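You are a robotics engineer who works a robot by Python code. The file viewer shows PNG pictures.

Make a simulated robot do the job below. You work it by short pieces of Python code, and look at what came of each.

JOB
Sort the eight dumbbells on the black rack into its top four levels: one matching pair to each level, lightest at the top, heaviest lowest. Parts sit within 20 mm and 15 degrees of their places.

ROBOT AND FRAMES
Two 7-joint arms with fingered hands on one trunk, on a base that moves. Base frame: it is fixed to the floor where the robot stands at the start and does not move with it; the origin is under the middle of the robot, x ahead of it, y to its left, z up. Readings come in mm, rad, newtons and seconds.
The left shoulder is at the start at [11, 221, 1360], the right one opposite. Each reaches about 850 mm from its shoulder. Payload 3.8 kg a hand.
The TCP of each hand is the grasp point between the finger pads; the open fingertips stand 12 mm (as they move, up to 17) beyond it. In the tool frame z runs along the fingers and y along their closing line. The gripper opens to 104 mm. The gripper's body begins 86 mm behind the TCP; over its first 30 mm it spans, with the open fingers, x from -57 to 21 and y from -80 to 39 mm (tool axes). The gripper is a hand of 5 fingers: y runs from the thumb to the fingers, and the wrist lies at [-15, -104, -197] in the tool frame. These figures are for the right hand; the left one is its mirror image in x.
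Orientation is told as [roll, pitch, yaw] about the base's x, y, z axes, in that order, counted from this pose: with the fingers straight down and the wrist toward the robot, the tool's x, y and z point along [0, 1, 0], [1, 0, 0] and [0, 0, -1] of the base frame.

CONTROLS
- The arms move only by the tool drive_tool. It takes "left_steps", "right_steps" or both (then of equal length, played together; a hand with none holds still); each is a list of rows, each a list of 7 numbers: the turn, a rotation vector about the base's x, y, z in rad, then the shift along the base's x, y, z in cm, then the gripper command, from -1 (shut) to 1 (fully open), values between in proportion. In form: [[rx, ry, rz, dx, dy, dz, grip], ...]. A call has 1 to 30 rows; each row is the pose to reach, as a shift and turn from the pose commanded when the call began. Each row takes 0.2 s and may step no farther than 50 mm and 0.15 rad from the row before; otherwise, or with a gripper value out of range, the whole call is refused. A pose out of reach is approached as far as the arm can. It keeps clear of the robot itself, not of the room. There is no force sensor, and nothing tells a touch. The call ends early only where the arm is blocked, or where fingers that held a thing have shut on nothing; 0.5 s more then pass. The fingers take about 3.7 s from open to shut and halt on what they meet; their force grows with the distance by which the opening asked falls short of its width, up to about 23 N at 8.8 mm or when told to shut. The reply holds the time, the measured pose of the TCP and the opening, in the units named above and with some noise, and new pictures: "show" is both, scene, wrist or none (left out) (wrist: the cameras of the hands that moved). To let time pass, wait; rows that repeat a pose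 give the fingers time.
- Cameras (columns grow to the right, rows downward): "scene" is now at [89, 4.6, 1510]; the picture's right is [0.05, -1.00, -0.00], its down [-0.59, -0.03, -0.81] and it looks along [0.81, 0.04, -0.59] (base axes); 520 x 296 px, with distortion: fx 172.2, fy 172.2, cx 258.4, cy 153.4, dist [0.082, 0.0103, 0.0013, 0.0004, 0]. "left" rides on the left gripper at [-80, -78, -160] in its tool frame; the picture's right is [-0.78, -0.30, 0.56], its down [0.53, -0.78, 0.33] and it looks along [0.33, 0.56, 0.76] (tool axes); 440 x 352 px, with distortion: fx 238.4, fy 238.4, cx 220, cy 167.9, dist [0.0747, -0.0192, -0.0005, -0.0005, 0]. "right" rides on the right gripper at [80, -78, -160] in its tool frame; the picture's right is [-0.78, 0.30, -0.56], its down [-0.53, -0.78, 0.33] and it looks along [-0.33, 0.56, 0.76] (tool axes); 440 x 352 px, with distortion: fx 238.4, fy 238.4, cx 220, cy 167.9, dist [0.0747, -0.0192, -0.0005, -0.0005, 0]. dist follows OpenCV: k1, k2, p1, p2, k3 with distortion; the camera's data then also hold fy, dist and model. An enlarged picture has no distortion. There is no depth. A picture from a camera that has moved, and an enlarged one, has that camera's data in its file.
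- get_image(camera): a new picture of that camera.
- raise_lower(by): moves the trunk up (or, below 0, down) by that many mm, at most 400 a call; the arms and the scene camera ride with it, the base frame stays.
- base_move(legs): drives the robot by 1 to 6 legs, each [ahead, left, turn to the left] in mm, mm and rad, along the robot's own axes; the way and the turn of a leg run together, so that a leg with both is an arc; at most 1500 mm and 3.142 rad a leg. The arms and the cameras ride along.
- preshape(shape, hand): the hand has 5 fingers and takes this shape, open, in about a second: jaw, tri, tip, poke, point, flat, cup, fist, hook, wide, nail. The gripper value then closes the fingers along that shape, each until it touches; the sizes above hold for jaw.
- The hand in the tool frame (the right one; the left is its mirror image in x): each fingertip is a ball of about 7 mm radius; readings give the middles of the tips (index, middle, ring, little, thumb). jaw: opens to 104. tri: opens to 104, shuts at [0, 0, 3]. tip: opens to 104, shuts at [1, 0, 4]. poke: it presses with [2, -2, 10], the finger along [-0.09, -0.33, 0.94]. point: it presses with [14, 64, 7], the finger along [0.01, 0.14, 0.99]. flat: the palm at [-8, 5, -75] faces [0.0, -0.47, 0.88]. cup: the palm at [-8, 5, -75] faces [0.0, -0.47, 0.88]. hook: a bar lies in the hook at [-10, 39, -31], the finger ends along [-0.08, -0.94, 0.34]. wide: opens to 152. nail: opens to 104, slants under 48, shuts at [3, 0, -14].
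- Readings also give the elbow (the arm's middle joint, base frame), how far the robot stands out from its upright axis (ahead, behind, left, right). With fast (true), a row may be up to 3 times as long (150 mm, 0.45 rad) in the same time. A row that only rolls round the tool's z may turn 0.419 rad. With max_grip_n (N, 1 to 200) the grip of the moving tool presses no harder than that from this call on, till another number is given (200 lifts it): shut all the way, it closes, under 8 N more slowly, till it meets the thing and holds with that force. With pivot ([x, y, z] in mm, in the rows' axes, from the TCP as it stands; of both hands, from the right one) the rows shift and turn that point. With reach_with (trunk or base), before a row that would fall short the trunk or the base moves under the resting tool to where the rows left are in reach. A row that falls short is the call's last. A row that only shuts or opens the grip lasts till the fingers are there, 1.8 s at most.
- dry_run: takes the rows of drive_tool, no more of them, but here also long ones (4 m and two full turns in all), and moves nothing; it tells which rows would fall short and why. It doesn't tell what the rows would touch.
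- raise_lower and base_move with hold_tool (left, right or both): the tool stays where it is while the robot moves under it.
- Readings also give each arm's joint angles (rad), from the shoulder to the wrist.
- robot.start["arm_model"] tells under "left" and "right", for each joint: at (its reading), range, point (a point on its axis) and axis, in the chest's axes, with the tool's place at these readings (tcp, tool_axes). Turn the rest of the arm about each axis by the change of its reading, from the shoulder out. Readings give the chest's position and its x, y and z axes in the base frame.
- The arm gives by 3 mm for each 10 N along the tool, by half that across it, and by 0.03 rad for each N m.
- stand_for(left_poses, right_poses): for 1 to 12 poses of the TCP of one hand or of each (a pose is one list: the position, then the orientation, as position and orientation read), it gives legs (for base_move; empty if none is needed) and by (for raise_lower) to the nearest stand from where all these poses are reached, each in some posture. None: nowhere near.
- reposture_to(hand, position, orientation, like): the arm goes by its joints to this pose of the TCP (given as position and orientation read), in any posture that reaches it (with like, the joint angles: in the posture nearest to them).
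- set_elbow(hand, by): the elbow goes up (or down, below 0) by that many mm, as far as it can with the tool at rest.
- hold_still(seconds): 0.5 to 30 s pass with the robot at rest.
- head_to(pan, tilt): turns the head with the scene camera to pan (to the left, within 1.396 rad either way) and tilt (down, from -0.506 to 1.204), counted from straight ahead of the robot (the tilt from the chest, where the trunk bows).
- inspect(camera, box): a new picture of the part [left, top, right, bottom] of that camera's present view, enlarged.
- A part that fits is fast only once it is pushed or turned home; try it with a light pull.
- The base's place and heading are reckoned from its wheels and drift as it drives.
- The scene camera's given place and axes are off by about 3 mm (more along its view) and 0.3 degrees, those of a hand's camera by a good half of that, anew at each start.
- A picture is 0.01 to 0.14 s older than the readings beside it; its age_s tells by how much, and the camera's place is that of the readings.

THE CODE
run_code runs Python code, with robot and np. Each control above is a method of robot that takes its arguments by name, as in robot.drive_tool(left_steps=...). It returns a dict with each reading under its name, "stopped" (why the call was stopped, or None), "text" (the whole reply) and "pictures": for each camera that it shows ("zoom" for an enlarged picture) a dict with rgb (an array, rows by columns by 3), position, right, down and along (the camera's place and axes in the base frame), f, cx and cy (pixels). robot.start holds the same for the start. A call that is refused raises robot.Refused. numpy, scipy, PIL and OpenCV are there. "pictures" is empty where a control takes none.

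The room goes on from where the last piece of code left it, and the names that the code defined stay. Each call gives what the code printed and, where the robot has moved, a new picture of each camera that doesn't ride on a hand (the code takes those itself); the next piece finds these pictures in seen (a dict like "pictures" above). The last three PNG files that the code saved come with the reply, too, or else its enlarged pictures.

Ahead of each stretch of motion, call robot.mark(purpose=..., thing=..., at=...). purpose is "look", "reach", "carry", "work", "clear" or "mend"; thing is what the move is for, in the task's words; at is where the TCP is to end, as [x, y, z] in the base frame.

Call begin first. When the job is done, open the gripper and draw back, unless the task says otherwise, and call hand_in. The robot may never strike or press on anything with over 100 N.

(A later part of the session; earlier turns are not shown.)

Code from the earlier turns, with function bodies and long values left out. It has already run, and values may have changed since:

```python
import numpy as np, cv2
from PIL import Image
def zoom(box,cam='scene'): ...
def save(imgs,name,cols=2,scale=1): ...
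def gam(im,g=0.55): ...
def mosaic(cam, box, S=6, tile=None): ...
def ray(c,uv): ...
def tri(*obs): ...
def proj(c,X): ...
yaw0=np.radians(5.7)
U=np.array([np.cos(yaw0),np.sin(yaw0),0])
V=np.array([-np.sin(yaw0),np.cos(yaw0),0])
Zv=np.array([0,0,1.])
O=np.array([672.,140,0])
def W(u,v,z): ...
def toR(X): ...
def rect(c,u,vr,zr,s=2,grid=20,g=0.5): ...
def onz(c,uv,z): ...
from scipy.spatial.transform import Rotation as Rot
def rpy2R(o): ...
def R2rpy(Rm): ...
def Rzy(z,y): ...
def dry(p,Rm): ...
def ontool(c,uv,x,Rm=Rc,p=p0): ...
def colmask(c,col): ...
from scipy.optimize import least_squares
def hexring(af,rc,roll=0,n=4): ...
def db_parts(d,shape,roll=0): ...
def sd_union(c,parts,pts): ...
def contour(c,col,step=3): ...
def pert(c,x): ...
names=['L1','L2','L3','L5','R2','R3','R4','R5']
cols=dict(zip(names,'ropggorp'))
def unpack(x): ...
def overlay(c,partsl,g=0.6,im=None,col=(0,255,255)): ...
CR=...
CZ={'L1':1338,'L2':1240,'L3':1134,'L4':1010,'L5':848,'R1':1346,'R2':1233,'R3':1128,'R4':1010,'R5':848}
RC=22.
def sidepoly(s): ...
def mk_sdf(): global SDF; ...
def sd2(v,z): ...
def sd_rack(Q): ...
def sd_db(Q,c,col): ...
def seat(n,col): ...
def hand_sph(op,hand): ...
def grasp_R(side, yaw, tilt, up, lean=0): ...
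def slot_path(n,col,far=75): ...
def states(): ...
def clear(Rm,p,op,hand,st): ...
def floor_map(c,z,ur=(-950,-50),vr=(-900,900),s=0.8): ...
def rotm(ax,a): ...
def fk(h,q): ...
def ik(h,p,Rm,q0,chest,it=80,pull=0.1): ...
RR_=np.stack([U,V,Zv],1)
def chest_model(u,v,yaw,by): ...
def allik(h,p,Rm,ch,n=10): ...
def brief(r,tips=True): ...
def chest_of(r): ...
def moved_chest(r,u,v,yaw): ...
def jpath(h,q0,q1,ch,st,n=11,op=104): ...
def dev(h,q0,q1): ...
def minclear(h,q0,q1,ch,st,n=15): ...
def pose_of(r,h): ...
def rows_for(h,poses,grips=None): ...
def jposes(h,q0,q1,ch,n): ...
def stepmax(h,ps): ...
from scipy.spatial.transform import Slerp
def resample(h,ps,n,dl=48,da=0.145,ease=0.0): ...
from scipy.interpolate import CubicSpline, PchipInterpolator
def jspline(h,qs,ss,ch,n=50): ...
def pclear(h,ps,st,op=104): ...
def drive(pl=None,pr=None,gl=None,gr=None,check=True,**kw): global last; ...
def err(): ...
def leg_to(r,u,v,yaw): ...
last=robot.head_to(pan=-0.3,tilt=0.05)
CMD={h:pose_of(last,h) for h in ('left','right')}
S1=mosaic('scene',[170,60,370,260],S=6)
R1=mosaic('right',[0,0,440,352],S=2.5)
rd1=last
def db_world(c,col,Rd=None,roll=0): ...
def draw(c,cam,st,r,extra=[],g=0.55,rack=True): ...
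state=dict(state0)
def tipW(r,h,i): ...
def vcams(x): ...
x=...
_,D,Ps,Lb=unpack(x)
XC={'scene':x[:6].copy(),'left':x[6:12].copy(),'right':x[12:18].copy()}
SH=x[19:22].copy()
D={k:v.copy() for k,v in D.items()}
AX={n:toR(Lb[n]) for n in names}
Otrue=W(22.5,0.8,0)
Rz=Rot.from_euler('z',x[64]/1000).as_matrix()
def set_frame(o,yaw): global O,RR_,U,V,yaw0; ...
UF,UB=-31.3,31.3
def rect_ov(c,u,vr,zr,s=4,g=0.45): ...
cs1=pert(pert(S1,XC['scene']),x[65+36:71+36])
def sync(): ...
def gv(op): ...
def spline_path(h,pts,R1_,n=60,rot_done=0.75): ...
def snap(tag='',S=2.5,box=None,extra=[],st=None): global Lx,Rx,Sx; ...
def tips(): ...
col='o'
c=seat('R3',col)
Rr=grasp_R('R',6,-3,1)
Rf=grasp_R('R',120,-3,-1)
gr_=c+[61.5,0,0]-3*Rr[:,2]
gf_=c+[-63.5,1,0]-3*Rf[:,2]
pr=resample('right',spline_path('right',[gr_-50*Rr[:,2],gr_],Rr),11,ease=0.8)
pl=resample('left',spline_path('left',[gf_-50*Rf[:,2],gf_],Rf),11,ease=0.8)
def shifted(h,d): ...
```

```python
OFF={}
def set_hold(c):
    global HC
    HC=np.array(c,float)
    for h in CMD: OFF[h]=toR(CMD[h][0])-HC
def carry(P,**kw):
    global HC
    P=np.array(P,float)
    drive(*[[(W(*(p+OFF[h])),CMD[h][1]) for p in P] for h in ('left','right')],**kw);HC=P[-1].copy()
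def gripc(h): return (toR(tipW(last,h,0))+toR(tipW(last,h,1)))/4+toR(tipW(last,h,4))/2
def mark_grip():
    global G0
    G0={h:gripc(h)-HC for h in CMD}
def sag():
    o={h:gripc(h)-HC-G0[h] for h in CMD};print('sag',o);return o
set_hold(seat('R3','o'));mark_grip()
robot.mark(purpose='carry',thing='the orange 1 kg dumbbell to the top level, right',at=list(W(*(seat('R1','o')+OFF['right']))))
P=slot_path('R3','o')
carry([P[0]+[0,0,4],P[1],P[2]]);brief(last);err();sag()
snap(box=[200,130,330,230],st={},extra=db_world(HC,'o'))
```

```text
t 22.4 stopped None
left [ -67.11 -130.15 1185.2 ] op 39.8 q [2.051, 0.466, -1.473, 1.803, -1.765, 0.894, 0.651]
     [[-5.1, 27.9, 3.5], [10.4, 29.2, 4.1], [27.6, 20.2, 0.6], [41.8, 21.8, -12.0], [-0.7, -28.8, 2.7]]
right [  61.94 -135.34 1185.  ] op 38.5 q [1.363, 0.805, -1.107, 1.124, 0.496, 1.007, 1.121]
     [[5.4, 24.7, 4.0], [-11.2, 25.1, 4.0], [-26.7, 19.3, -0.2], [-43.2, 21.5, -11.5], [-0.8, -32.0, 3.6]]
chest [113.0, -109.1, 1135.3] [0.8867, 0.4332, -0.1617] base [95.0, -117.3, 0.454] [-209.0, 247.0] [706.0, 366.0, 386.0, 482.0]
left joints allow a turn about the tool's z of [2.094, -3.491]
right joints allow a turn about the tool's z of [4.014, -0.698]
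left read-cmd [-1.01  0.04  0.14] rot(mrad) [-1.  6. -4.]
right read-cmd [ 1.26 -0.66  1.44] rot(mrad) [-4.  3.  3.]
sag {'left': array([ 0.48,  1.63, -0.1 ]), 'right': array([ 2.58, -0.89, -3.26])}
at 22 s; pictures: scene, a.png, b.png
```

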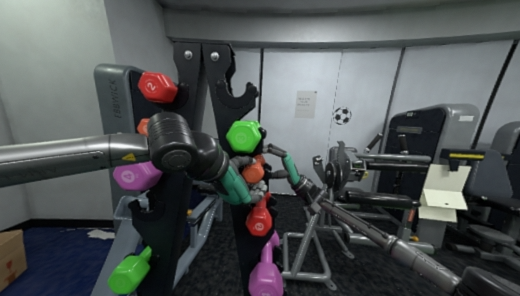

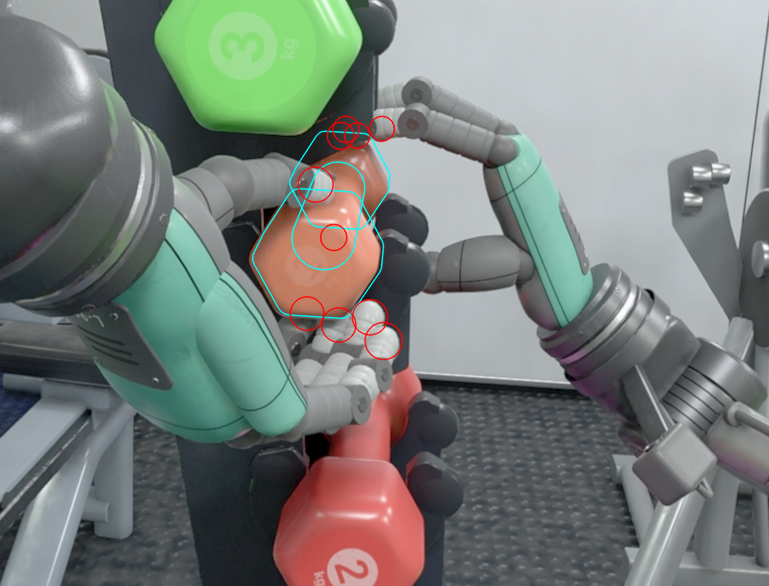

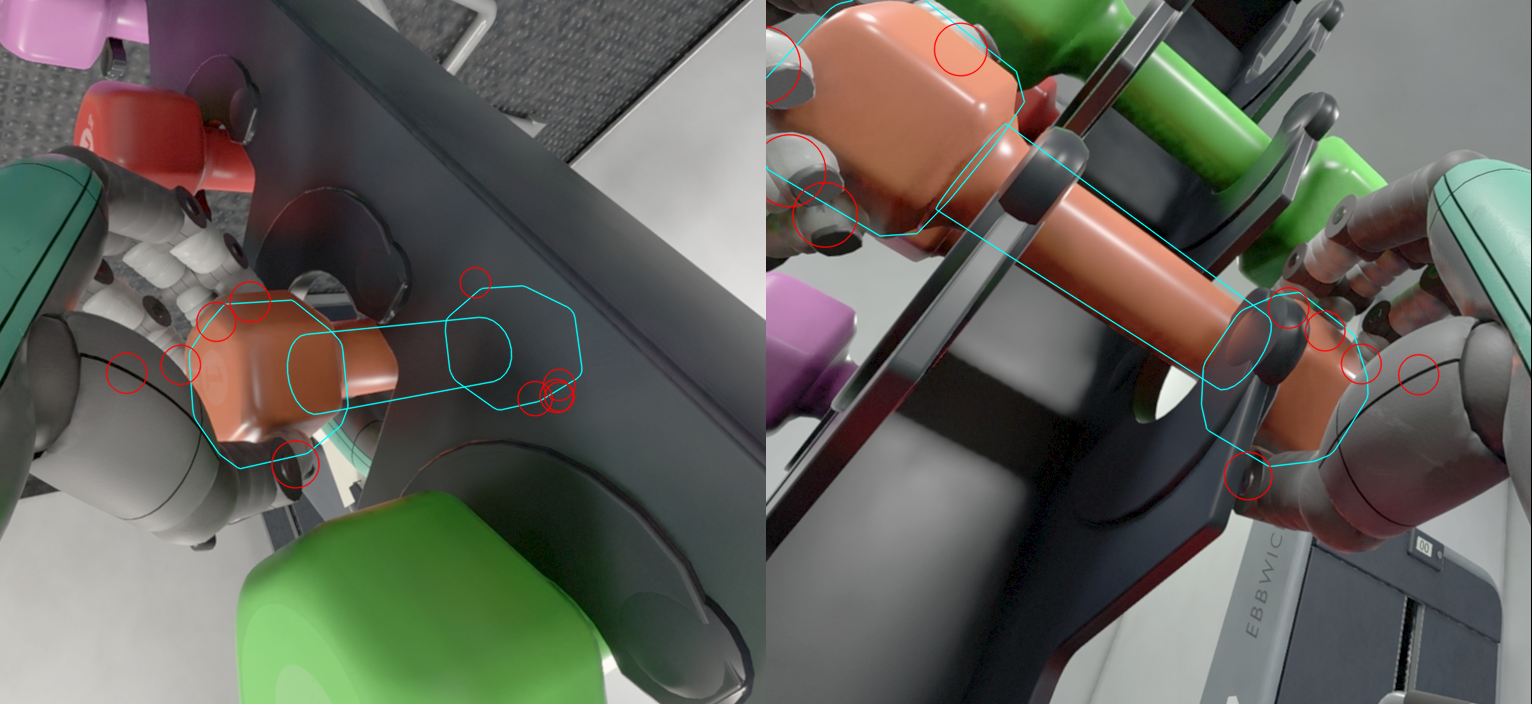

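```python
def smooth(P,speeds,dt=0.2):
    # P: waypoints, speeds: mm/s at each waypoint
    P=np.array(P,float);s=np.r_[0,np.cumsum(np.linalg.norm(np.diff(P,axis=0),axis=1)+1e-6)];f=PchipInterpolator(s,P)
    ss=np.linspace(0,s[-1],400);v=np.interp(ss,s,speeds);t=np.r_[0,np.cumsum(np.diff(ss)/((v[1:]+v[:-1])/2))]
    n=int(np.ceil(t[-1]/dt));return f(np.interp(np.linspace(0,t[-1],n+1)[1:],t,ss))
def db_pts(col):
    af,lh,L,rh=D[col];o=[]
    for P in db_parts(D[col],SH)[:2]:
        H=hexring(af,SH[2]*af);H=np.vstack([H*(1-k)+np.roll(H,1,0)*k for k in (0,.33,.66)])
        sg=np.sign(P[0,0]);o+=[P]+[np.c_[np.full(len(H),sg*(L/2-s)),H] for s in (8,lh/2,lh-8)]
    return np.vstack(o)
def check_carry(P,col,st,show=True):
    P=np.array(P);P=np.vstack([P[:-1]*(1-k)+P[1:]*k for k in (0,.25,.5,.75)]+[P[-1:]])
    o={h:clear(RR_.T@CMD[h][1],P+OFF[h],D[col][0]-3,h,st) for h in CMD}
    Q=(db_pts(col)[None]+P[:,None]).reshape(-1,3)
    print({h:(round(v[0],1),v[1],P[v[2]].round()) for h,v in o.items()},'heads',round(min(sd_db(Q,seat(n,c),c).min() for n,c in st.items()),1),'handle',np.sort(sd2(P[:,1],P[:,2])-D[col][3])[:4])
state.pop('R3')
OFF['right']+=[-1.5,0.7,3];OFF['left']+=[-0.5,-1,0];G0['right']+=0
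A=slot_path('R3','o');B=slot_path('R1','o')[::-1]
P=smooth(np.vstack([A[2:],[[0,-226,1260],[0,-222,1340],[0,-190,1410]],B[:2]]),[30,40,45,50,80,130,190,190,150,100,50]);print(len(P));check_carry(P,'o',state)
carry(P);brief(last);err();sag()
snap(box=[200,50,330,150],st={},extra=db_world(HC,'o'))
```

```text
17
{'left': (np.float64(-8.0), 't1', array([   0., -148., 1204.])), 'right': (np.float64(6.4), 't1', array([   0., -135., 1191.]))} heads 13.9 handle [6.99 7.08 7.08 7.12]
t 26.2 stopped None
left [ -67.08 -124.02 1423.8 ] op 38.9 q [2.346, 0.171, -1.18, 1.101, -1.426, 1.295, 0.265]
     [[-5.7, 28.2, 3.6], [10.4, 29.2, 4.1], [27.6, 20.2, 0.6], [41.8, 21.8, -12.0], [-0.7, -27.7, 3.2]]
right [  61.05 -128.41 1424.3 ] op 38.8 q [1.874, 0.686, -1.178, 0.918, 0.335, 0.792, 1.545]
     [[5.9, 24.0, 3.5], [-11.2, 25.1, 4.0], [-26.7, 19.3, -0.2], [-43.2, 21.5, -11.5], [-0.8, -32.0, 3.6]]
chest [113.0, -108.6, 1135.6] [0.8867, 0.4331, -0.1617] base [95.0, -117.3, 0.454] [-209.0, 247.0] [708.0, 366.0, 361.0, 451.0]
left joints allow a turn about the tool's z of [2.269, -6.109]
right joints allow a turn about the tool's z of [1.222, -0.349]
left read-cmd [-0.48  0.28  0.66] rot(mrad) [-0.  3. -2.]
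right read-cmd [ 1.86 -1.33 -0.34] rot(mrad) [-3.  4.  0.]
sag {'left': array([ 0.85,  0.85, -0.18]), 'right': array([ 1.56, -0.96, -2.22])}
at 26 s; pictures: scene, a.png, b.png
```

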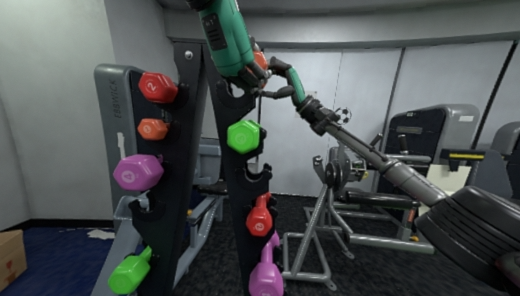

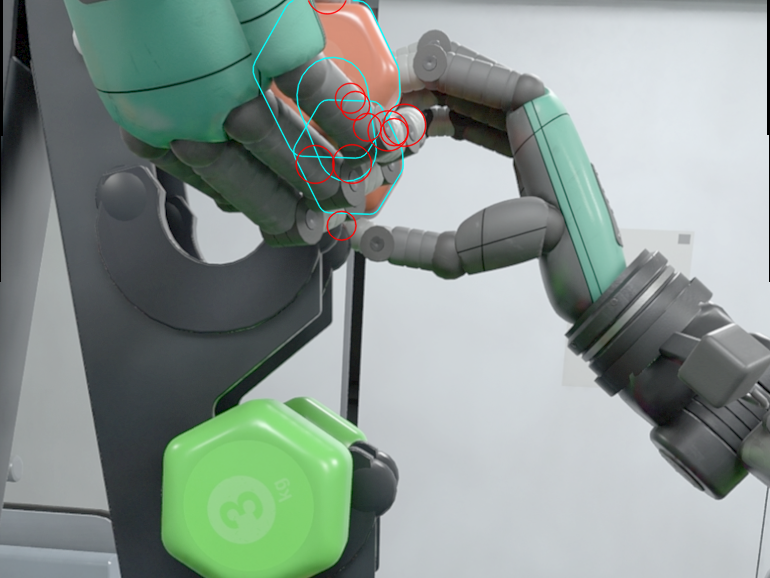

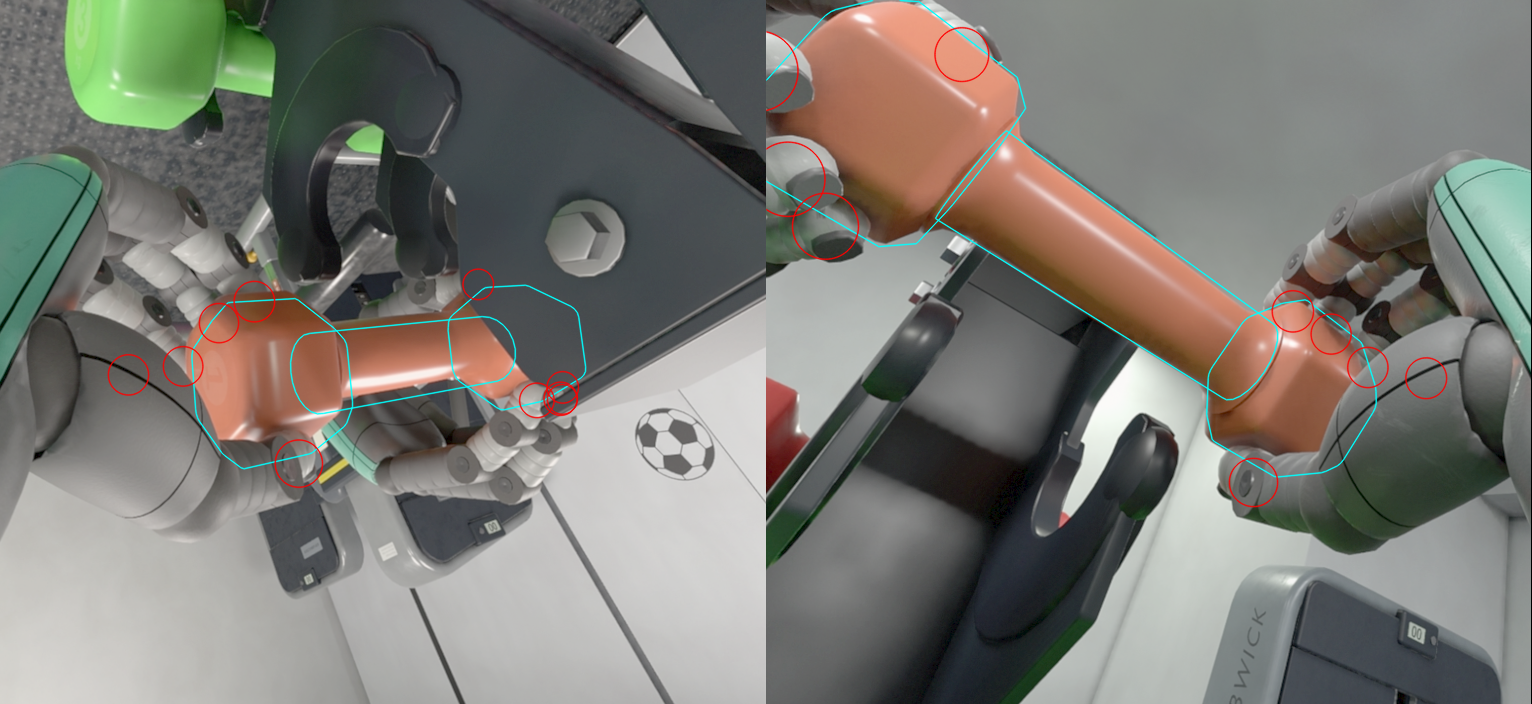

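```python
def check_carry(P,col,st,lim=2.0):
    P=np.array(P);P=np.vstack([P[:-1]*(1-k)+P[1:]*k for k in (0,.25,.5,.75)]+[P[-1:]])
    o={h:clear(RR_.T@CMD[h][1],P+OFF[h],D[col][0]-3,h,st) for h in CMD}
    Q=(db_pts(col)[None]+P[:,None]).reshape(-1,3);hd=min(sd_db(Q,seat(n,c),c).min() for n,c in st.items())
    print({h:(round(v[0],1),v[1],P[v[2]].round()) for h,v in o.items()},'heads',round(hd,1),'handle',np.sort(sd2(P[:,1],P[:,2])-D[col][3])[:12])
    assert min(o['left'][0],o['right'][0],hd)>lim
OFF['right']+=[-1,1,1.5];OFF['left']+=[-0.5,-0.8,0]
P=smooth(np.vstack([B[1:-1],B[-1]-[0,0,2.5]]),[40,60,60,55,50,40,20]);check_carry(P,'o',state)
carry(P);brief(last);err();sag()
```

```text
{'left': (np.float64(15.2), 'm1', array([   0.,  -81., 1373.])), 'right': (np.float64(3.9), 't1', array([   0.,  -81., 1379.]))} heads 43.8 handle [-2.9  -1.87 -0.84  0.2   1.24  2.6   3.95  5.31  6.66  6.85  6.86  6.97]
t 28.5 stopped None
left [ -68.28  -81.17 1375.3 ] op 38.8 q [2.227, 0.358, -1.192, 1.346, -1.454, 1.236, 0.29]
     [[-5.7, 28.2, 3.6], [11.1, 27.8, 3.9], [27.6, 20.2, 0.6], [41.8, 21.8, -12.0], [0.3, -28.7, 3.3]]
right [  59.67  -82.43 1379.5 ] op 38.0 q [1.752, 0.632, -1.122, 0.977, 0.358, 0.756, 1.4]
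     [[5.7, 24.8, 3.8], [-11.2, 25.1, 4.0], [-26.7, 19.3, -0.2], [-43.2, 21.5, -11.5], [-0.8, -32.0, 3.6]]
chest [112.5, -109.1, 1135.7] [0.8868, 0.4333, -0.1609] base [95.0, -117.3, 0.454] [-209.0, 247.0] [722.0, 366.0, 375.0, 443.0]
left joints allow a turn about the tool's z of [2.094, -6.109]
right joints allow a turn about the tool's z of [2.967, -0.349]
left read-cmd [-1.19 -1.07  2.14] rot(mrad) [-0.  1.  1.]
right read-cmd [ 1.48 -1.35  3.34] rot(mrad) [-1.  1.  2.]
sag {'left': array([-0.72, -1.86,  2.16]), 'right': array([0.23, 0.1 , 3.18])}
at 28 s; pictures: scene
```

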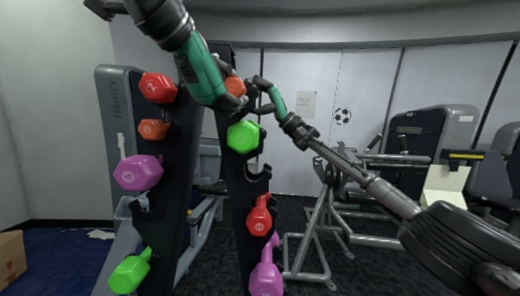

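```python
snap(box=[200,60,330,170],st={'R1':'o'})
def fit_db(vs,col,c0,roll0=0,thrs=((14,4),(6,2),(3,1)),free=None):
    vs=[(pert(c,XC[cam]),contour(c,col)) for c,cam in vs]
    vs=[(c,p[(p[:,0]>4)&(p[:,1]>6)&(p[:,0]<c['rgb'].shape[1]-5)&(p[:,1]<c['rgb'].shape[0]-6)]) for c,p in vs]
    x0=np.r_[c0,0,0,roll0];x=x0.copy()
    def parts(x): return db_world(x[:3],col,Rot.from_euler('zy',np.radians(x[3:5])).as_matrix(),np.radians(x[5]))
    for thr,fs in thrs:
        Pp=parts(x);sel=[(c,p[np.abs(sd_union(c,Pp,p))<thr]) for c,p in vs if len(p)]
        def res(x):
            Pp=parts(x);s=np.concatenate([sd_union(c,Pp,p) for c,p in sel if len(p)])
            return np.r_[np.sign(s)*fs*np.sqrt(np.log1p((s/fs)**2)),(x-x0)/[5,5,5,2,2,15]]
        sol=least_squares(res,x,max_nfev=25);x=sol.x
    print(col,'centre',x[:3],'yaw,pitch,roll',x[3:],'n',[len(p) for c,p in sel],'rms',round(np.sqrt(2*sol.cost/sum(len(p) for c,p in sel)),2))
    return x,parts(x)
Lf=mosaic('left',[120,0,440,352],S=2.5);Rf_=mosaic('right',[0,0,320,352],S=2.5)
xg,pg=fit_db([(Sx,'scene'),(Lf,'left'),(Rf_,'right')],'g',seat('R2','g'),28);print(seat('R2','g'))
xo,po=fit_db([(Sx,'scene'),(Lf,'left'),(Rf_,'right')],'o',seat('R1','o'),0);print(seat('R1','o'))
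Image.fromarray(draw(Sx,'scene',{},last,pg+po,rack=False)).save('a.png')
save([draw(Lf,'left',{},last,pg+po,rack=False),draw(Rf_,'right',{},last,pg+po,rack=False)],'b.png')
```

```text
g centre [   8.08 -102.74 1273.66] yaw,pitch,roll [ 1.3  -1.07 29.34] n [112, 44, 142] rms 0.92
[   0.   -107.84 1273.01]
o centre [  -0.86  -81.11 1376.26] yaw,pitch,roll [ 1.64 -0.87 -4.85] n [33, 29, 169] rms 0.9
[   0.    -80.8  1375.82]
at 28 s; pictures: a.png, b.png
```

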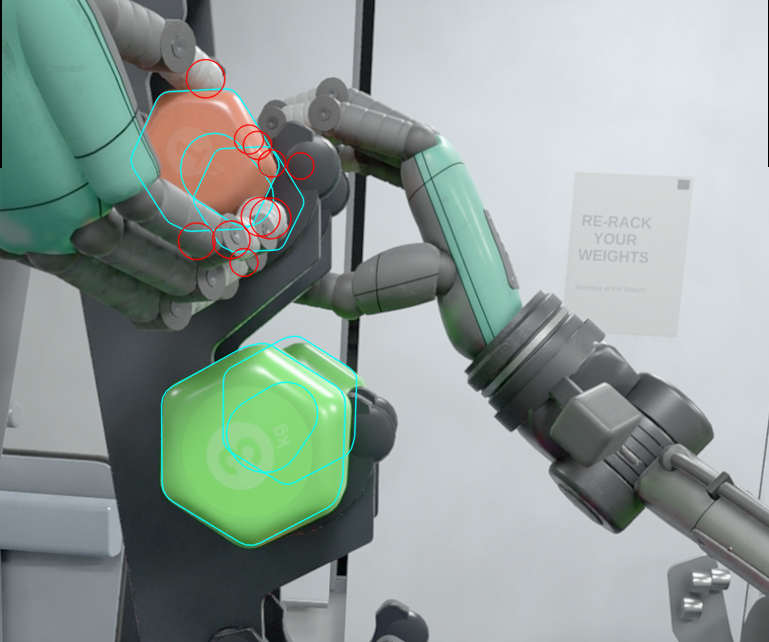

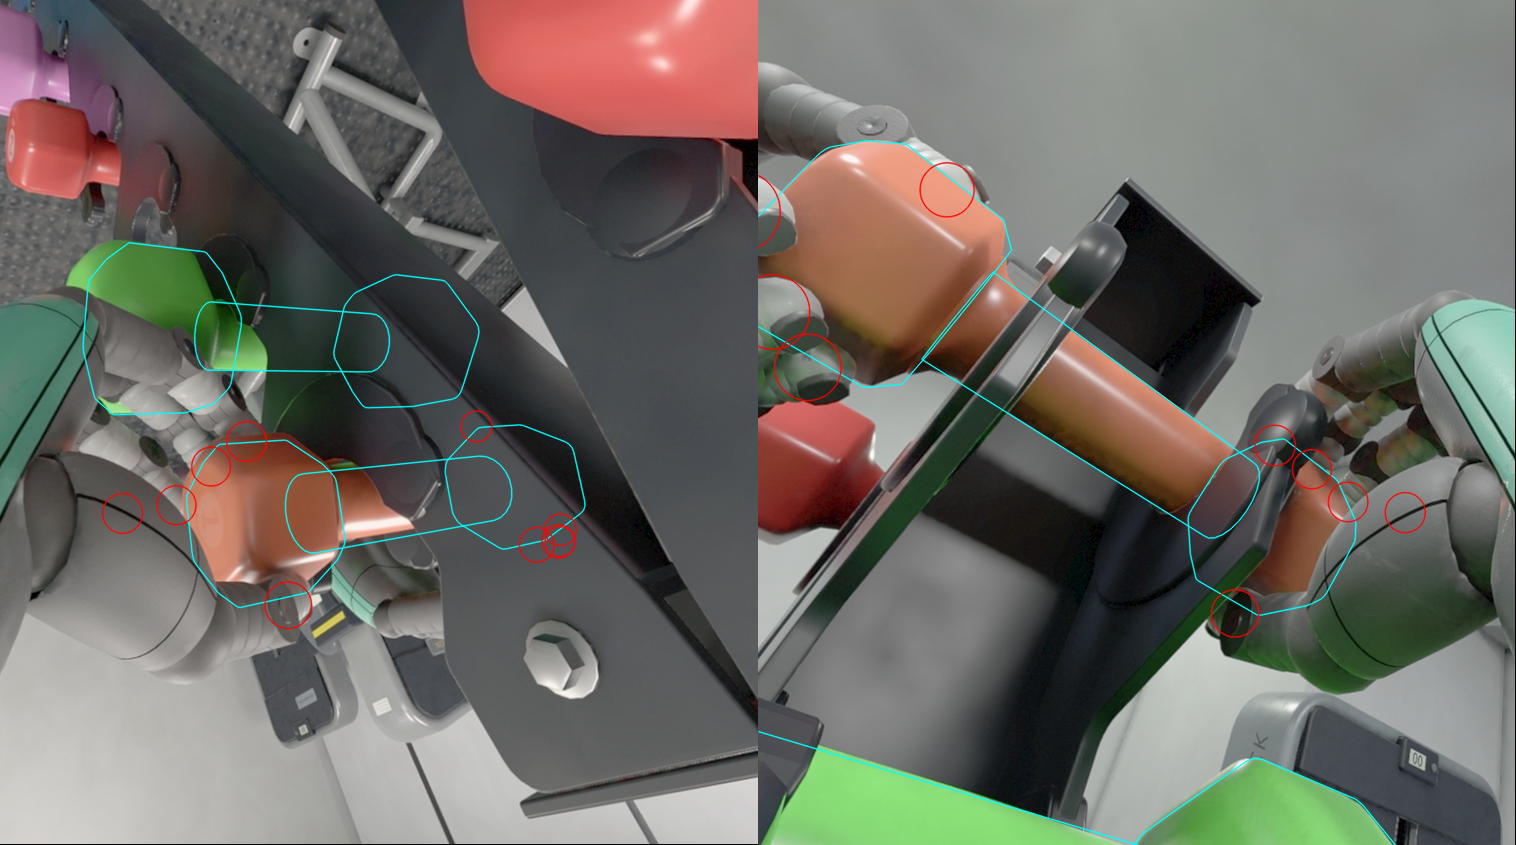

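```python
def hand_sph(op,hand):
    t=op/2+7;k=(59-t)/52;S=[];N=[]
    def chain(nm,P,Rr):
        for i in range(len(P)-1):
            for s in np.linspace(0,1,5,endpoint=False): S.append(np.r_[np.array(P[i])*(1-s)+np.array(P[i+1])*s,Rr[i]*(1-s)+Rr[i+1]*s]);N.append(nm+str(i))
        S.append(np.r_[P[-1],Rr[-1]]);N.append(nm+'tip')
    I=lambda a,b,c: np.interp(k,[0,0.6,1],[a,b,c])
    for nm,x0_,x1,dz,dy in (('i',11,6,0,0),('m',-9,-11,1,6),('r',-28,-28,-3,5)):
        chain(nm,[(x0_,18+dy/2,-83),((x0_+x1)/2,I(42,34,27)+dy,I(-38,-34,-31)+dz),(x1,I(53,30,13)+dy/2,I(-10,-9,-7)+dz),(x1,t,3+dz)],[10,9,7.5,7])
    chain('l',[(-47,13,-86),(-45,I(48,38,31),I(-47,-40,-37)),(-44,I(55,33,17),I(-28,-23,-20)),(-43,57-47*k,-19+7*k)],[9.5,8.5,7,6.5])
    chain('t',[(3,-28,-100),(2,-46+3*k,-60+10*k),(1,I(-58,-37,-21),I(-21,-15,-11)),(0,-t-0.7,2.5)],[17,12,10,7.7])
    for x_ in (8,-17,-42): chain('p',[(x_,14,-88),(x_,-42,-122)],[13,16])
    chain('w',[(-15,-66,-146),(-15,-104,-197)],[38,44])
    S.append(np.array([86,-86,-172,28.]));N.append('cam')
    S=np.array(S)
    if hand=='left':S[:,0]*=-1
    return S,N
POSE={}
def sd_db(Q,c,col,roll=0):
    af,lh,L,rh=D[col];q=Q-c
    if roll: q=q@Rot.from_euler('x',np.radians(roll)).as_matrix()
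    q=np.abs(q)
    h=np.maximum(np.maximum(q[:,2],0.866*q[:,1]+0.5*q[:,2])-af/2,np.hypot(q[:,1],q[:,2])-af*0.56)+6;w=abs(q[:,0]-(L-lh)/2)-lh/2+6
    d=np.minimum(np.maximum(h,w),0)+np.hypot(np.maximum(h,0),np.maximum(w,0))-6
    return np.minimum(d,np.maximum(np.hypot(q[:,1],q[:,2])-rh,q[:,0]-L/2))
def dpose(n,c): return POSE.get((n,c),(seat(n,c),0))
def sd_all(Q,st):
    return np.min([sd_db(Q,dpose(n,c)[0],c,dpose(n,c)[1]) for n,c in st.items()],0)
def clear(Rm,p,op,hand,st):
    S,N=hand_sph(op,hand);p=np.atleast_2d(p)
    Q=((S[:,:3]@Rm.T)[None]+p[:,None]).reshape(-1,3)
    d=np.minimum(sd_rack(Q),sd_all(Q,st)).reshape(len(p),-1)-S[:,3];i=np.unravel_index(d.argmin(),d.shape)
    return d.min(),N[i[1]],i[0]
POSE[('R2','g')]=(np.array([7,-102.7,1273.5]),29.3)
def draw_hand(c,cam,r,ops):
    cc=pert(c,XC[cam]);im=gam(c['rgb'],0.6).copy()
    for h,op in ops.items():
        p,Rm=pose_of(r,h);S,N=hand_sph(op,h);m=np.zeros(im.shape[:2],np.uint8)
        for s in S:
            X=p+Rm@s[:3];d=(X-cc['position'])@cc['along']
            if d>40: cv2.circle(m,tuple(int(v) for v in proj(cc,X)),int(s[3]*cc['f']/d),1,-1)
        cv2.drawContours(im,cv2.findContours(m,cv2.RETR_LIST,cv2.CHAIN_APPROX_NONE)[0],-1,(255,0,0),1)
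    return im
save([draw_hand(Sx,'scene',last,{'left':42,'right':42}),draw_hand(S1,'scene',rd1,{'left':104,'right':104})[400:]],'a.png')
```

```text
at 28 s; pictures: none, as the robot has not moved
```

View /workdir/runs/start0/a.png

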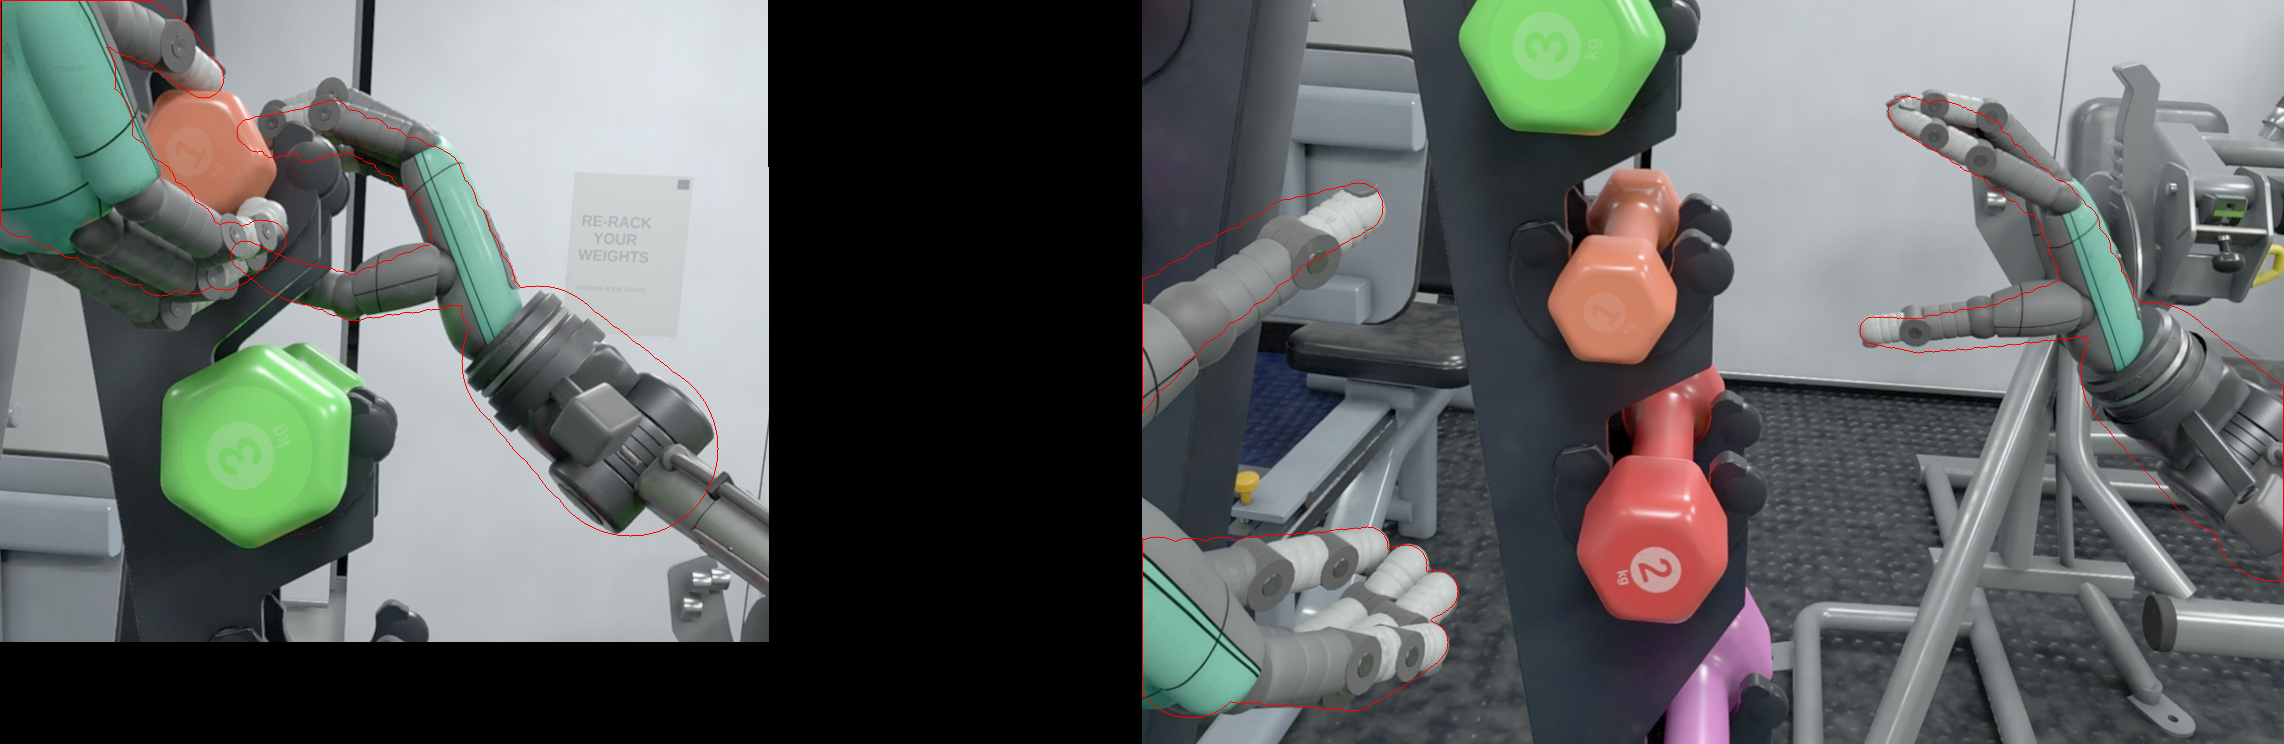

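```python
def hand_sph(op,hand):
    t=op/2+7;k=(59-t)/52;S=[];N=[]
    def chain(nm,P,Rr):
        for i in range(len(P)-1):
            for s in np.linspace(0,1,5,endpoint=False): S.append(np.r_[np.array(P[i])*(1-s)+np.array(P[i+1])*s,Rr[i]*(1-s)+Rr[i+1]*s]);N.append(nm+str(i))
        S.append(np.r_[P[-1],Rr[-1]]);N.append(nm+'tip')
    I=lambda a,b,c: np.interp(k,[0,0.6,1],[a,b,c])
    for nm,x0_,x1,dz,dy in (('i',11,6,0,0),('m',-9,-11,1,I(6,10,10)),('r',-28,-28,-3,5)):
        chain(nm,[(x0_,18+dy/2,-83),((x0_+x1)/2,I(42,38,33)+dy,I(-38,-34,-31)+dz),(x1,I(53,33,16)+dy/2,I(-10,-9,-7)+dz),(x1,t,3+dz)],[10,9,7.5,7])
    chain('l',[(-47,13,-86),(-45,I(48,38,31),I(-47,-40,-37)),(-44,I(55,33,17),I(-28,-23,-20)),(-43,57-47*k,-19+7*k)],[9.5,8.5,7,6.5])
    chain('t',[(3,-28,-100),(2,I(-43,-44,-41),-60+10*k),(1,I(-56,-37,-21),I(-21,-15,-11)),(0,-t-0.7,2.5)],[16,12,10,7.7])
    for x_ in (8,-17,-42): chain('p',[(x_,14,-88),(x_,-42,-122)],[13,16])
    chain('w',[(-15,-66,-146),(-15,-104,-197)],[38,44])
    S.append(np.array([86,-86,-172,28.]));N.append('cam')
    S=np.array(S)
    if hand=='left':S[:,0]*=-1
    return S,N
for a_,b_,col,st in list(states())[1:]:
    side=a_[0];sg=1 if side=='L' else -1;rear,front=('left','right') if side=='L' else ('right','left');af,lh,L,rh=D[col];P=np.vstack([slot_path(a_,col),slot_path(b_,col)])
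    print(a_,b_,col)
    for tilt in (-15,-8,0):
        s=''
        for yaw in (5,12):
            Rm=grasp_R(side,yaw,tilt,1);s+=' %5.1f %-5s'%clear(Rm,P+[(L-lh)/2-1,0,0]-Rm[:,2]*4,af-3,rear,st)[:2]
        s+=' | '
        for yaw,lean in ((105,0),(90,0),(75,0),(105,-15),(90,-15),(90,-60)):
            Rm=grasp_R(side,yaw,tilt,-1,lean);s+=' %5.1f %-5s'%clear(Rm,P-[(L-lh)/2,0,0]-Rm[:,2]*4,af-3,front,st)[:2]
        print('  %4d'%tilt,s)
print(grasp_R('R',90,0,-1,-15))
```

```text
R2 R3 g
   -15   10.1 t1      9.7 t1    |   15.4 m1     14.5 m1     13.3 m1     14.2 r1     12.4 l1     15.5 l1   
    -8   16.7 t1     12.8 i0    |   16.0 t2     18.5 ttip   18.7 m1     18.5 r1     17.2 l2     18.6 l2   
     0   19.3 itip   13.9 t1    |   13.7 t2     16.7 t2     18.1 ttip   22.1 r2     21.6 r2     22.5 ltip 
R4 R2 r
   -15    2.7 t1      2.2 t1    |    0.9 t2      5.6 m1      5.6 m1      4.6 r1      3.6 r1      5.8 l1   
    -8    9.7 t1      9.4 t1    |   -1.3 t2      2.3 t2      7.6 t2      5.8 t2      9.6 r1      8.6 l1   
     0    9.2 itip    8.8 itip  |   -5.0 t1     -0.0 t1      4.8 t2      3.6 t1      9.5 t1     13.2 l2   
R5 R4 p
   -15   13.5 itip   12.7 itip  |   -1.6 t2      2.2 t2      5.3 ttip    9.0 t2     12.9 t2     26.8 mtip 
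    -8    8.4 itip    7.7 itip  |   -3.6 t2      0.7 t2      3.5 ttip    7.4 t2     11.5 t2     30.5 mtip 
     0    2.9 itip    2.3 itip  |   -5.7 t2     -1.7 t2      1.8 ttip    5.2 t2      9.2 t2     34.1 i1   
L3 L4 p
   -15   21.6 i0     14.2 i0    |   18.4 ttip   21.1 ttip   20.5 rtip   21.3 itip   23.3 mtip   26.8 mtip 
    -8   23.1 i0     16.5 i0    |   16.9 ttip   18.6 ttip   20.1 ttip   26.0 itip   28.6 mtip   30.5 mtip 
     0   18.1 itip   17.4 itip  |   15.1 t2     16.8 t2     17.2 ttip   24.8 t1     27.3 t2     34.9 mtip 
L2 L3 o
   -15    2.6 t1      1.7 i0    |   -0.9 t2      5.5 t2      7.2 m1      5.3 r1      5.3 r1     -0.5 l0   
    -8    9.2 t1      3.9 t1    |   -2.4 t1      3.3 t2      8.7 t2      6.6 t1      9.0 r1      5.4 l0   
     0    9.8 t1      4.0 t1    |   -5.2 t1      0.9 t1      6.1 t2      4.1 t1     10.0 t1     11.1 l1   
L1 L2 r
   -15   13.1 i0      6.9 i0    |   17.6 itip   17.9 mtip   14.7 rtip   16.0 itip   17.4 mtip   19.7 mtip 
    -8   15.3 i0      9.4 i0    |   21.4 itip   21.9 mtip   18.6 rtip   19.6 itip   21.6 mtip   22.9 mtip 
     0   16.0 t1      9.9 t1    |   25.9 itip   26.5 mtip   23.1 rtip   23.7 itip   26.5 mtip   26.5 mtip 
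L3 L1 o
   -15   -7.9 t1     -8.4 t1    |   -2.1 m1     -5.5 m1     -5.7 m1     -4.1 r1     -6.7 r1     -0.5 l0   
    -8   -0.7 t1     -1.1 t1    |    3.4 m1     -0.7 m1     -2.0 m1      1.6 r1     -0.2 r1      5.4 l0   
     0    6.7 t1      4.0 t1    |    5.5 t1      6.4 m1      4.9 m1      7.4 r1      6.3 r1      8.5 ltip 
L5 L3 g
   -15    5.3 t1      4.8 t1    |    9.0 m1      9.0 m1      9.0 m1      6.3 r1      4.4 l1      5.1 l0   
    -8   12.2 t1     12.2 t1    |    8.5 t2     12.8 m1     12.4 m1     11.9 r1     10.5 l1      9.6 l1   
     0   16.1 itip   13.9 t1    |    5.9 t2     10.7 t2     14.5 t2     16.4 t2     16.5 l2     14.8 l2   
[[ 0.   -0.    1.  ]
 [-0.97  0.26  0.  ]
 [-0.26 -0.97  0.  ]]
at 28 s; pictures: none, as the robot has not moved
```

```python
state['R1']='o'
def Rx_(d): return Rot.from_euler('x',np.radians(d)).as_matrix()
def grasp_set(side,col,ur,uf,tr=-5,tf=-3,yr=8,yf=92,lean=-15,dvf=0):
    sg=1 if side=='L' else -1;rear,front=('left','right') if side=='L' else ('right','left')
    Rr=grasp_R(side,yr,tr,1);Rf=grasp_R(side,yf,tf,-1,lean)
    return {rear:(np.array([ur,0,0.])-4*Rr[:,2],Rr),front:(np.array([-uf,sg*dvf,0.])-3*Rf[:,2],Rf)}
def gpose(G,h,c,roll=0): return np.array(c)+Rx_(roll)@G[h][0],Rx_(roll)@G[h][1]
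def transit(h,pts,R1_,n,r0=0.15,r1=0.8,ease=0.7):
    P=np.vstack([toR(CMD[h][0])]+[np.array(p,float) for p in pts]);s=np.r_[0,np.cumsum(np.linalg.norm(np.diff(P,axis=0),axis=1)+1e-6)]
    f=PchipInterpolator(s,P);sl=Slerp([0,1],Rot.from_matrix([CMD[h][1],RR_@R1_]))
    t=np.linspace(0,1,n+1)[1:];t=(1-ease)*t+ease*(3*t**2-2*t**3)
    return [(W(*f(min(1,k)*s[-1])),sl(np.clip((k-r0)/(r1-r0),0,1)).as_matrix()) for k in t]
def tclear(h,ps,ops,st,op0=None,show=True):
    ops=np.broadcast_to(ops,len(ps));o=[];prev=CMD[h]
    for (p,Rm),op in zip(ps,ops):
        o.append(min(clear(RR_.T@Rm,toR(p),op,h,st)[:2],clear(RR_.T@Slerp([0,1],Rot.from_matrix([prev[1],Rm]))(0.5).as_matrix(),toR((p+prev[0])/2),op,h,st)[:2]));prev=(p,Rm)
    if show: print(h,np.round(stepmax(h,ps),2),' '.join('%.0f%s'%a if a[0]<10 else '%.0f'%a[0] for a in [(a[0],'/'+a[1]) for a in o]))
    return min(a[0] for a in o)
def cur(h): return toR(CMD[h][0]),RR_.T@CMD[h][1]
G=grasp_set('R','g',76,67,tr=-2,tf=-3,yr=10,yf=95)
cg,rg=POSE[('R2','g')][0],-30.7
tg={h:gpose(G,h,cg,rg) for h in G}
n=16
p,Rm=cur('right');pr=transit('right',[p+[-4,-45,3],np.array([66,-178,1335]),tg['right'][0]-55*tg['right'][1][:,2]+[0,-4,-6],tg['right'][0]],tg['right'][1],n)
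p,Rm=cur('left');pl=transit('left',[p-45*Rm[:,2]+[0,0,3],np.array([-128,-75,1325]),tg['left'][0]-50*tg['left'][1][:,2],tg['left'][0]],tg['left'][1],n)
ops=np.clip(58+np.maximum(np.arange(n)-3,0)*5,58,84)
tclear('right',pr,ops,state);tclear('left',pl,ops,state)
def carry_poses(G,P,rolls,comp=None):
    return {h:[(W(*(gpose(G,h,c,r)[0]+(0 if comp is None else comp[h]))),RR_@gpose(G,h,c,r)[1]) for c,r in zip(P,np.broadcast_to(rolls,len(P)))] for h in G}
def cclear(G,P,rolls,col,st):
    rolls=np.broadcast_to(rolls,len(P));t=np.arange(0,len(P)-1+1e-6,0.34)
    Pi=np.stack([np.interp(t,np.arange(len(P)),P[:,k]) for k in range(3)],1);ri=np.interp(t,np.arange(len(P)),rolls);m=[]
    for h in G:
        o=min((*clear(gpose(G,h,c,r)[1],gpose(G,h,c,r)[0],D[col][0]-3,h,st)[:2],c.round().tolist()) for c,r in zip(Pi,ri));print(h,o);m.append(o[0])
    B_=db_pts(col);o=min((sd_all(B_@Rx_(r).T+c,st).min(),c.round().tolist()) for c,r in zip(Pi,ri));print('heads',o);m.append(o[0])
    print('handle',(sd2(P[:,1],P[:,2])-D[col][3]).round(0))
    return min(m)
st={k:v for k,v in state.items() if k!='R2'}
A=slot_path('R2','g',65);A[0]=cg;A[1:3,0]=[5,2];B=slot_path('R3','g',65)[::-1]
P=smooth(np.vstack([A,[[0,-198,1295],[0,-205,1245]],B]),[30,40,45,45,45,50,80,100,130,130,90,60,45,45,45,45,40,25]);rolls=np.interp(-P[:,2]*(np.arange(len(P))>9)-1400*(np.arange(len(P))<=9),[-1322,-1215],[rg,0]);print(len(P),rolls)
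cclear(G,P,rolls,'g',st)
cp=carry_poses(G,P,rolls)
print(robot.dry_run(left_steps=rows_for('left',pl[3::4]+cp['left'][::2]),right_steps=rows_for('right',pr[3::4]+cp['right'][::2]))['text'])
```

```text
right [21.13  0.07] 5/ttip 3/ttip 5/ttip 9/t2 12 23 26 30 31 29 26 15 5/itip 2/i2 2/i2 3/i1
left [22.37  0.07] 4/ttip 4/ttip 8/ttip 16 22 26 21 22 20 17 17 13 6/ttip 4/t2 2/i1 0/i1
24 [-30.7  -30.7  -30.7  -30.7  -30.7  -30.7  -30.7  -30.7  -30.7  -30.7  -22.22 -15.14  -7.77  -1.21   0.     0.     0.     0.     0.     0.     0.     0.     0.     0.  ]
right (np.float64(9.294189802948043), 'm2', [0.0, -117.0, 1301.0])
left (np.float64(8.529431974577077), 't2', [0.0, -119.0, 1303.0])
heads (np.float64(21.614072377981724), [0.0, -128.0, 1310.0])
handle [ 5.  5.  5.  6.  5.  5.  7. 13. 23. 28. 28. 31. 39. 29. 19. 12.  7.  5.  5.  6.  5.  5.  5. -0.]
every row is in reach
left fingertips at the last pose, as now bent (base frame): [[645.0, 17.0, 1148.0], [646.0, 0.0, 1144.0], [642.0, -17.0, 1147.0], [630.0, -31.0, 1141.0], [642.0, -4.0, 1201.0]]
right fingertips at the last pose, as now bent (base frame): [[780.0, 18.0, 1200.0], [797.0, 17.0, 1200.0], [813.0, 12.0, 1194.0], [828.0, -1.0, 1195.0], [786.0, 19.0, 1143.0]]
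at 28 s; pictures: scene
```

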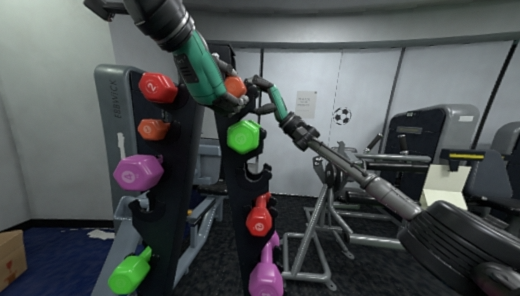

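```python
def release(op,thing):
    robot.mark(purpose='clear',thing=thing,at=list(CMD['right'][0]))
    drive([CMD['left']],[CMD['right']],gv(op),gv(op),check=False);brief(last);err();sync()
release(59,'the orange 1 kg dumbbell, top level right')
G=grasp_set('R','g',76,69,tr=1,tf=-6,yr=10,yf=95)
tg={h:gpose(G,h,cg,rg) for h in G}
n=14
p,Rm=cur('right');pr=transit('right',[p+[-4,-45,0],np.array([66,-178,1335]),tg['right'][0]-55*tg['right'][1][:,2]+[0,-2,-3],tg['right'][0]],tg['right'][1],n)
p,Rm=cur('left');pl=transit('left',[p-45*Rm[:,2]+[0,0,3],np.array([-128,-75,1325]),tg['left'][0]+[-50,3,0],tg['left'][0]],tg['left'][1],n)
ops=np.clip(59+np.maximum(np.arange(n)-2,0)*5.5,59,89)
assert min(tclear('right',pr,ops,state),tclear('left',pl,ops,state))>2
robot.mark(purpose='reach',thing='the green 3 kg dumbbell on the right',at=list(W(*tg['right'][0])))
g=[gv(59)]*3+[gv(89)]*(n-3)
drive(pl,pr,g,g);brief(last);err();tips()
def snap(box,parts=[],S=2.5):
    global Sx,Lx,Rx
    Lx=mosaic('left',[120,0,440,352],S=S);Rx=mosaic('right',[0,0,320,352],S=S);Sx=mosaic('scene',box,S=6);show(parts)
def show(parts):
    Image.fromarray(draw(Sx,'scene',{},last,parts,rack=False)).save('a.png')
    save([draw(Lx,'left',{},last,parts,rack=False),draw(Rx,'right',{},last,parts,rack=False)],'b.png')
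def V3(): return [(Sx,'scene'),(Lx,'left'),(Rx,'right')]
snap([190,65,340,200]);xg,pg=fit_db(V3(),'g',cg,rg);xo,po=fit_db(V3(),'o',seat('R1','o'),-4);show(pg+po)
```

```text
t 30.5 stopped None
left [ -68.1   -80.39 1372.2 ] op 60.8 q [2.222, 0.36, -1.194, 1.349, -1.457, 1.23, 0.288]
     [[-5.4, 36.5, 3.1], [10.8, 35.9, 3.5], [27.1, 36.7, 0.4], [43.0, 38.7, -11.6], [0.2, -37.1, 3.3]]
right [  57.64  -81.61 1377.2 ] op 60.7 q [1.751, 0.627, -1.121, 0.972, 0.358, 0.759, 1.4]
     [[6.4, 36.0, 5.9], [-11.4, 36.9, 3.8], [-26.7, 37.5, 0.6], [-42.9, 38.5, -12.3], [0.4, -37.8, 2.7]]
chest [110.5, -109.4, 1135.5] [0.8869, 0.4333, -0.1603] base [95.0, -117.3, 0.454] [-209.0, 247.0] [721.0, 366.0, 375.0, 442.0]
left joints allow a turn about the tool's z of [2.094, -6.109]
right joints allow a turn about the tool's z of [2.967, -0.349]
left read-cmd [-1.01 -0.29 -0.96] rot(mrad) [-0. -0.  0.]
right read-cmd [-0.55 -0.53  1.04] rot(mrad) [-3. -0.  7.]
right [23.45  0.09] 5/ttip 5/ttip 7/t2 10 20 24 28 29 25 22 11 7/i2 6/i2 5/i1
left [24.82  0.08] 3/ttip 4/ttip 11 22 24 19 20 18 15 14 8/itip 5/i2 3/i1 2/i1
Traceback (most recent call last):
  File "code45", line 12, in <module>
    assert min(tclear('right',pr,ops,state),tclear('left',pl,ops,state))>2
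           ^^^^^^^^^^^^^^^^^^^^^^^^^^^^^^^^^^^^^^^^^^^^^^^^^^^^^^^^^^^^^^^
AssertionError
at 30 s; pictures: scene
```

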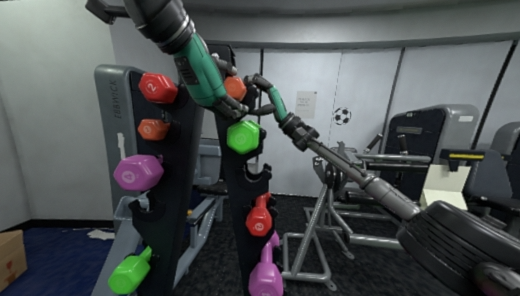

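```python
ops=np.clip(59+np.maximum(np.arange(n)-2,0)*5.5,59,92)
assert min(tclear('right',pr,np.minimum(ops,88),state),tclear('left',pl,ops,state))>2
robot.mark(purpose='reach',thing='the green 3 kg dumbbell on the right',at=list(W(*tg['right'][0])))
drive(pl,pr,[gv(59)]*3+[gv(92)]*(n-3),[gv(59)]*3+[gv(88)]*(n-3));brief(last);err();tips()
def snap(box,parts=[],S=2.5):
    global Sx,Lx,Rx
    Lx=mosaic('left',[120,0,440,352],S=S);Rx=mosaic('right',[0,0,320,352],S=S);Sx=mosaic('scene',box,S=6);show(parts)
def show(parts):
    Image.fromarray(draw(Sx,'scene',{},last,parts,rack=False)).save('a.png')
    save([draw(Lx,'left',{},last,parts,rack=False),draw(Rx,'right',{},last,parts,rack=False)],'b.png')
def V3(): return [(Sx,'scene'),(Lx,'left'),(Rx,'right')]
snap([190,65,340,200]);xg,pg=fit_db(V3(),'g',cg,rg);xo,po=fit_db(V3(),'o',seat('R1','o'),-4);show(pg+po)
```

```text
right [23.45  0.09] 5/ttip 5/ttip 7/t2 10 20 24 28 29 25 22 11 6/i2 5/i2 5/i1
left [24.82  0.08] 3/ttip 4/ttip 11 22 24 19 20 18 15 15 9/itip 6/i2 4/i1 2/i1
t 33.7 stopped None
left [ -63.45 -103.49 1272.6 ] op 94.0 q [2.197, 0.353, -1.408, 1.723, -1.953, 1.127, 1.316]
     [[-5.7, 53.5, 3.9], [10.9, 53.6, 4.2], [27.0, 53.2, 0.7], [43.5, 51.5, -16.9], [-0.7, -54.2, 2.7]]
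right [  83.07 -106.96 1275.7 ] op 88.2 q [1.981, 0.724, -1.494, 0.908, -0.117, 0.888, 1.785]
     [[5.8, 51.7, 3.8], [-11.2, 51.4, 5.0], [-26.8, 50.3, 0.2], [-43.0, 51.3, -16.0], [0.0, -52.0, 3.8]]
chest [110.6, -109.4, 1135.3] [0.8868, 0.4332, -0.1607] base [95.0, -117.3, 0.454] [-209.0, 247.0] [744.0, 366.0, 361.0, 450.0]
left joints allow a turn about the tool's z of [2.443, -2.443]
right joints allow a turn about the tool's z of [1.047, -0.349]
left read-cmd [ 1.52 -0.85 -0.5 ] rot(mrad) [-0. -4. -8.]
right read-cmd [ 0.76 -0.91  0.13] rot(mrad) [ 3. -6.  0.]
left 94.0 [[-52.6, -113.0, 1220.6], [-53.3, -128.9, 1225.1], [-57.9, -144.2, 1229.3], [-76.6, -159.1, 1233.0], [-67.5, -87.9, 1324.4]]
right 88.2 [[77.9, -75.9, 1317.3], [94.8, -77.6, 1318.0], [109.3, -84.5, 1321.0], [122.4, -100.0, 1331.7], [83.9, -130.9, 1229.4]]
g centre [   6.55 -100.56 1273.41] yaw,pitch,roll [  2.04  -0.31 -29.44] n [16, 40, 182] rms 0.81
o centre [   1.19  -78.21 1376.38] yaw,pitch,roll [ 2.62 -0.92  2.42] n [45, 5, 109] rms 0.76
at 34 s; pictures: scene, a.png, b.png
```

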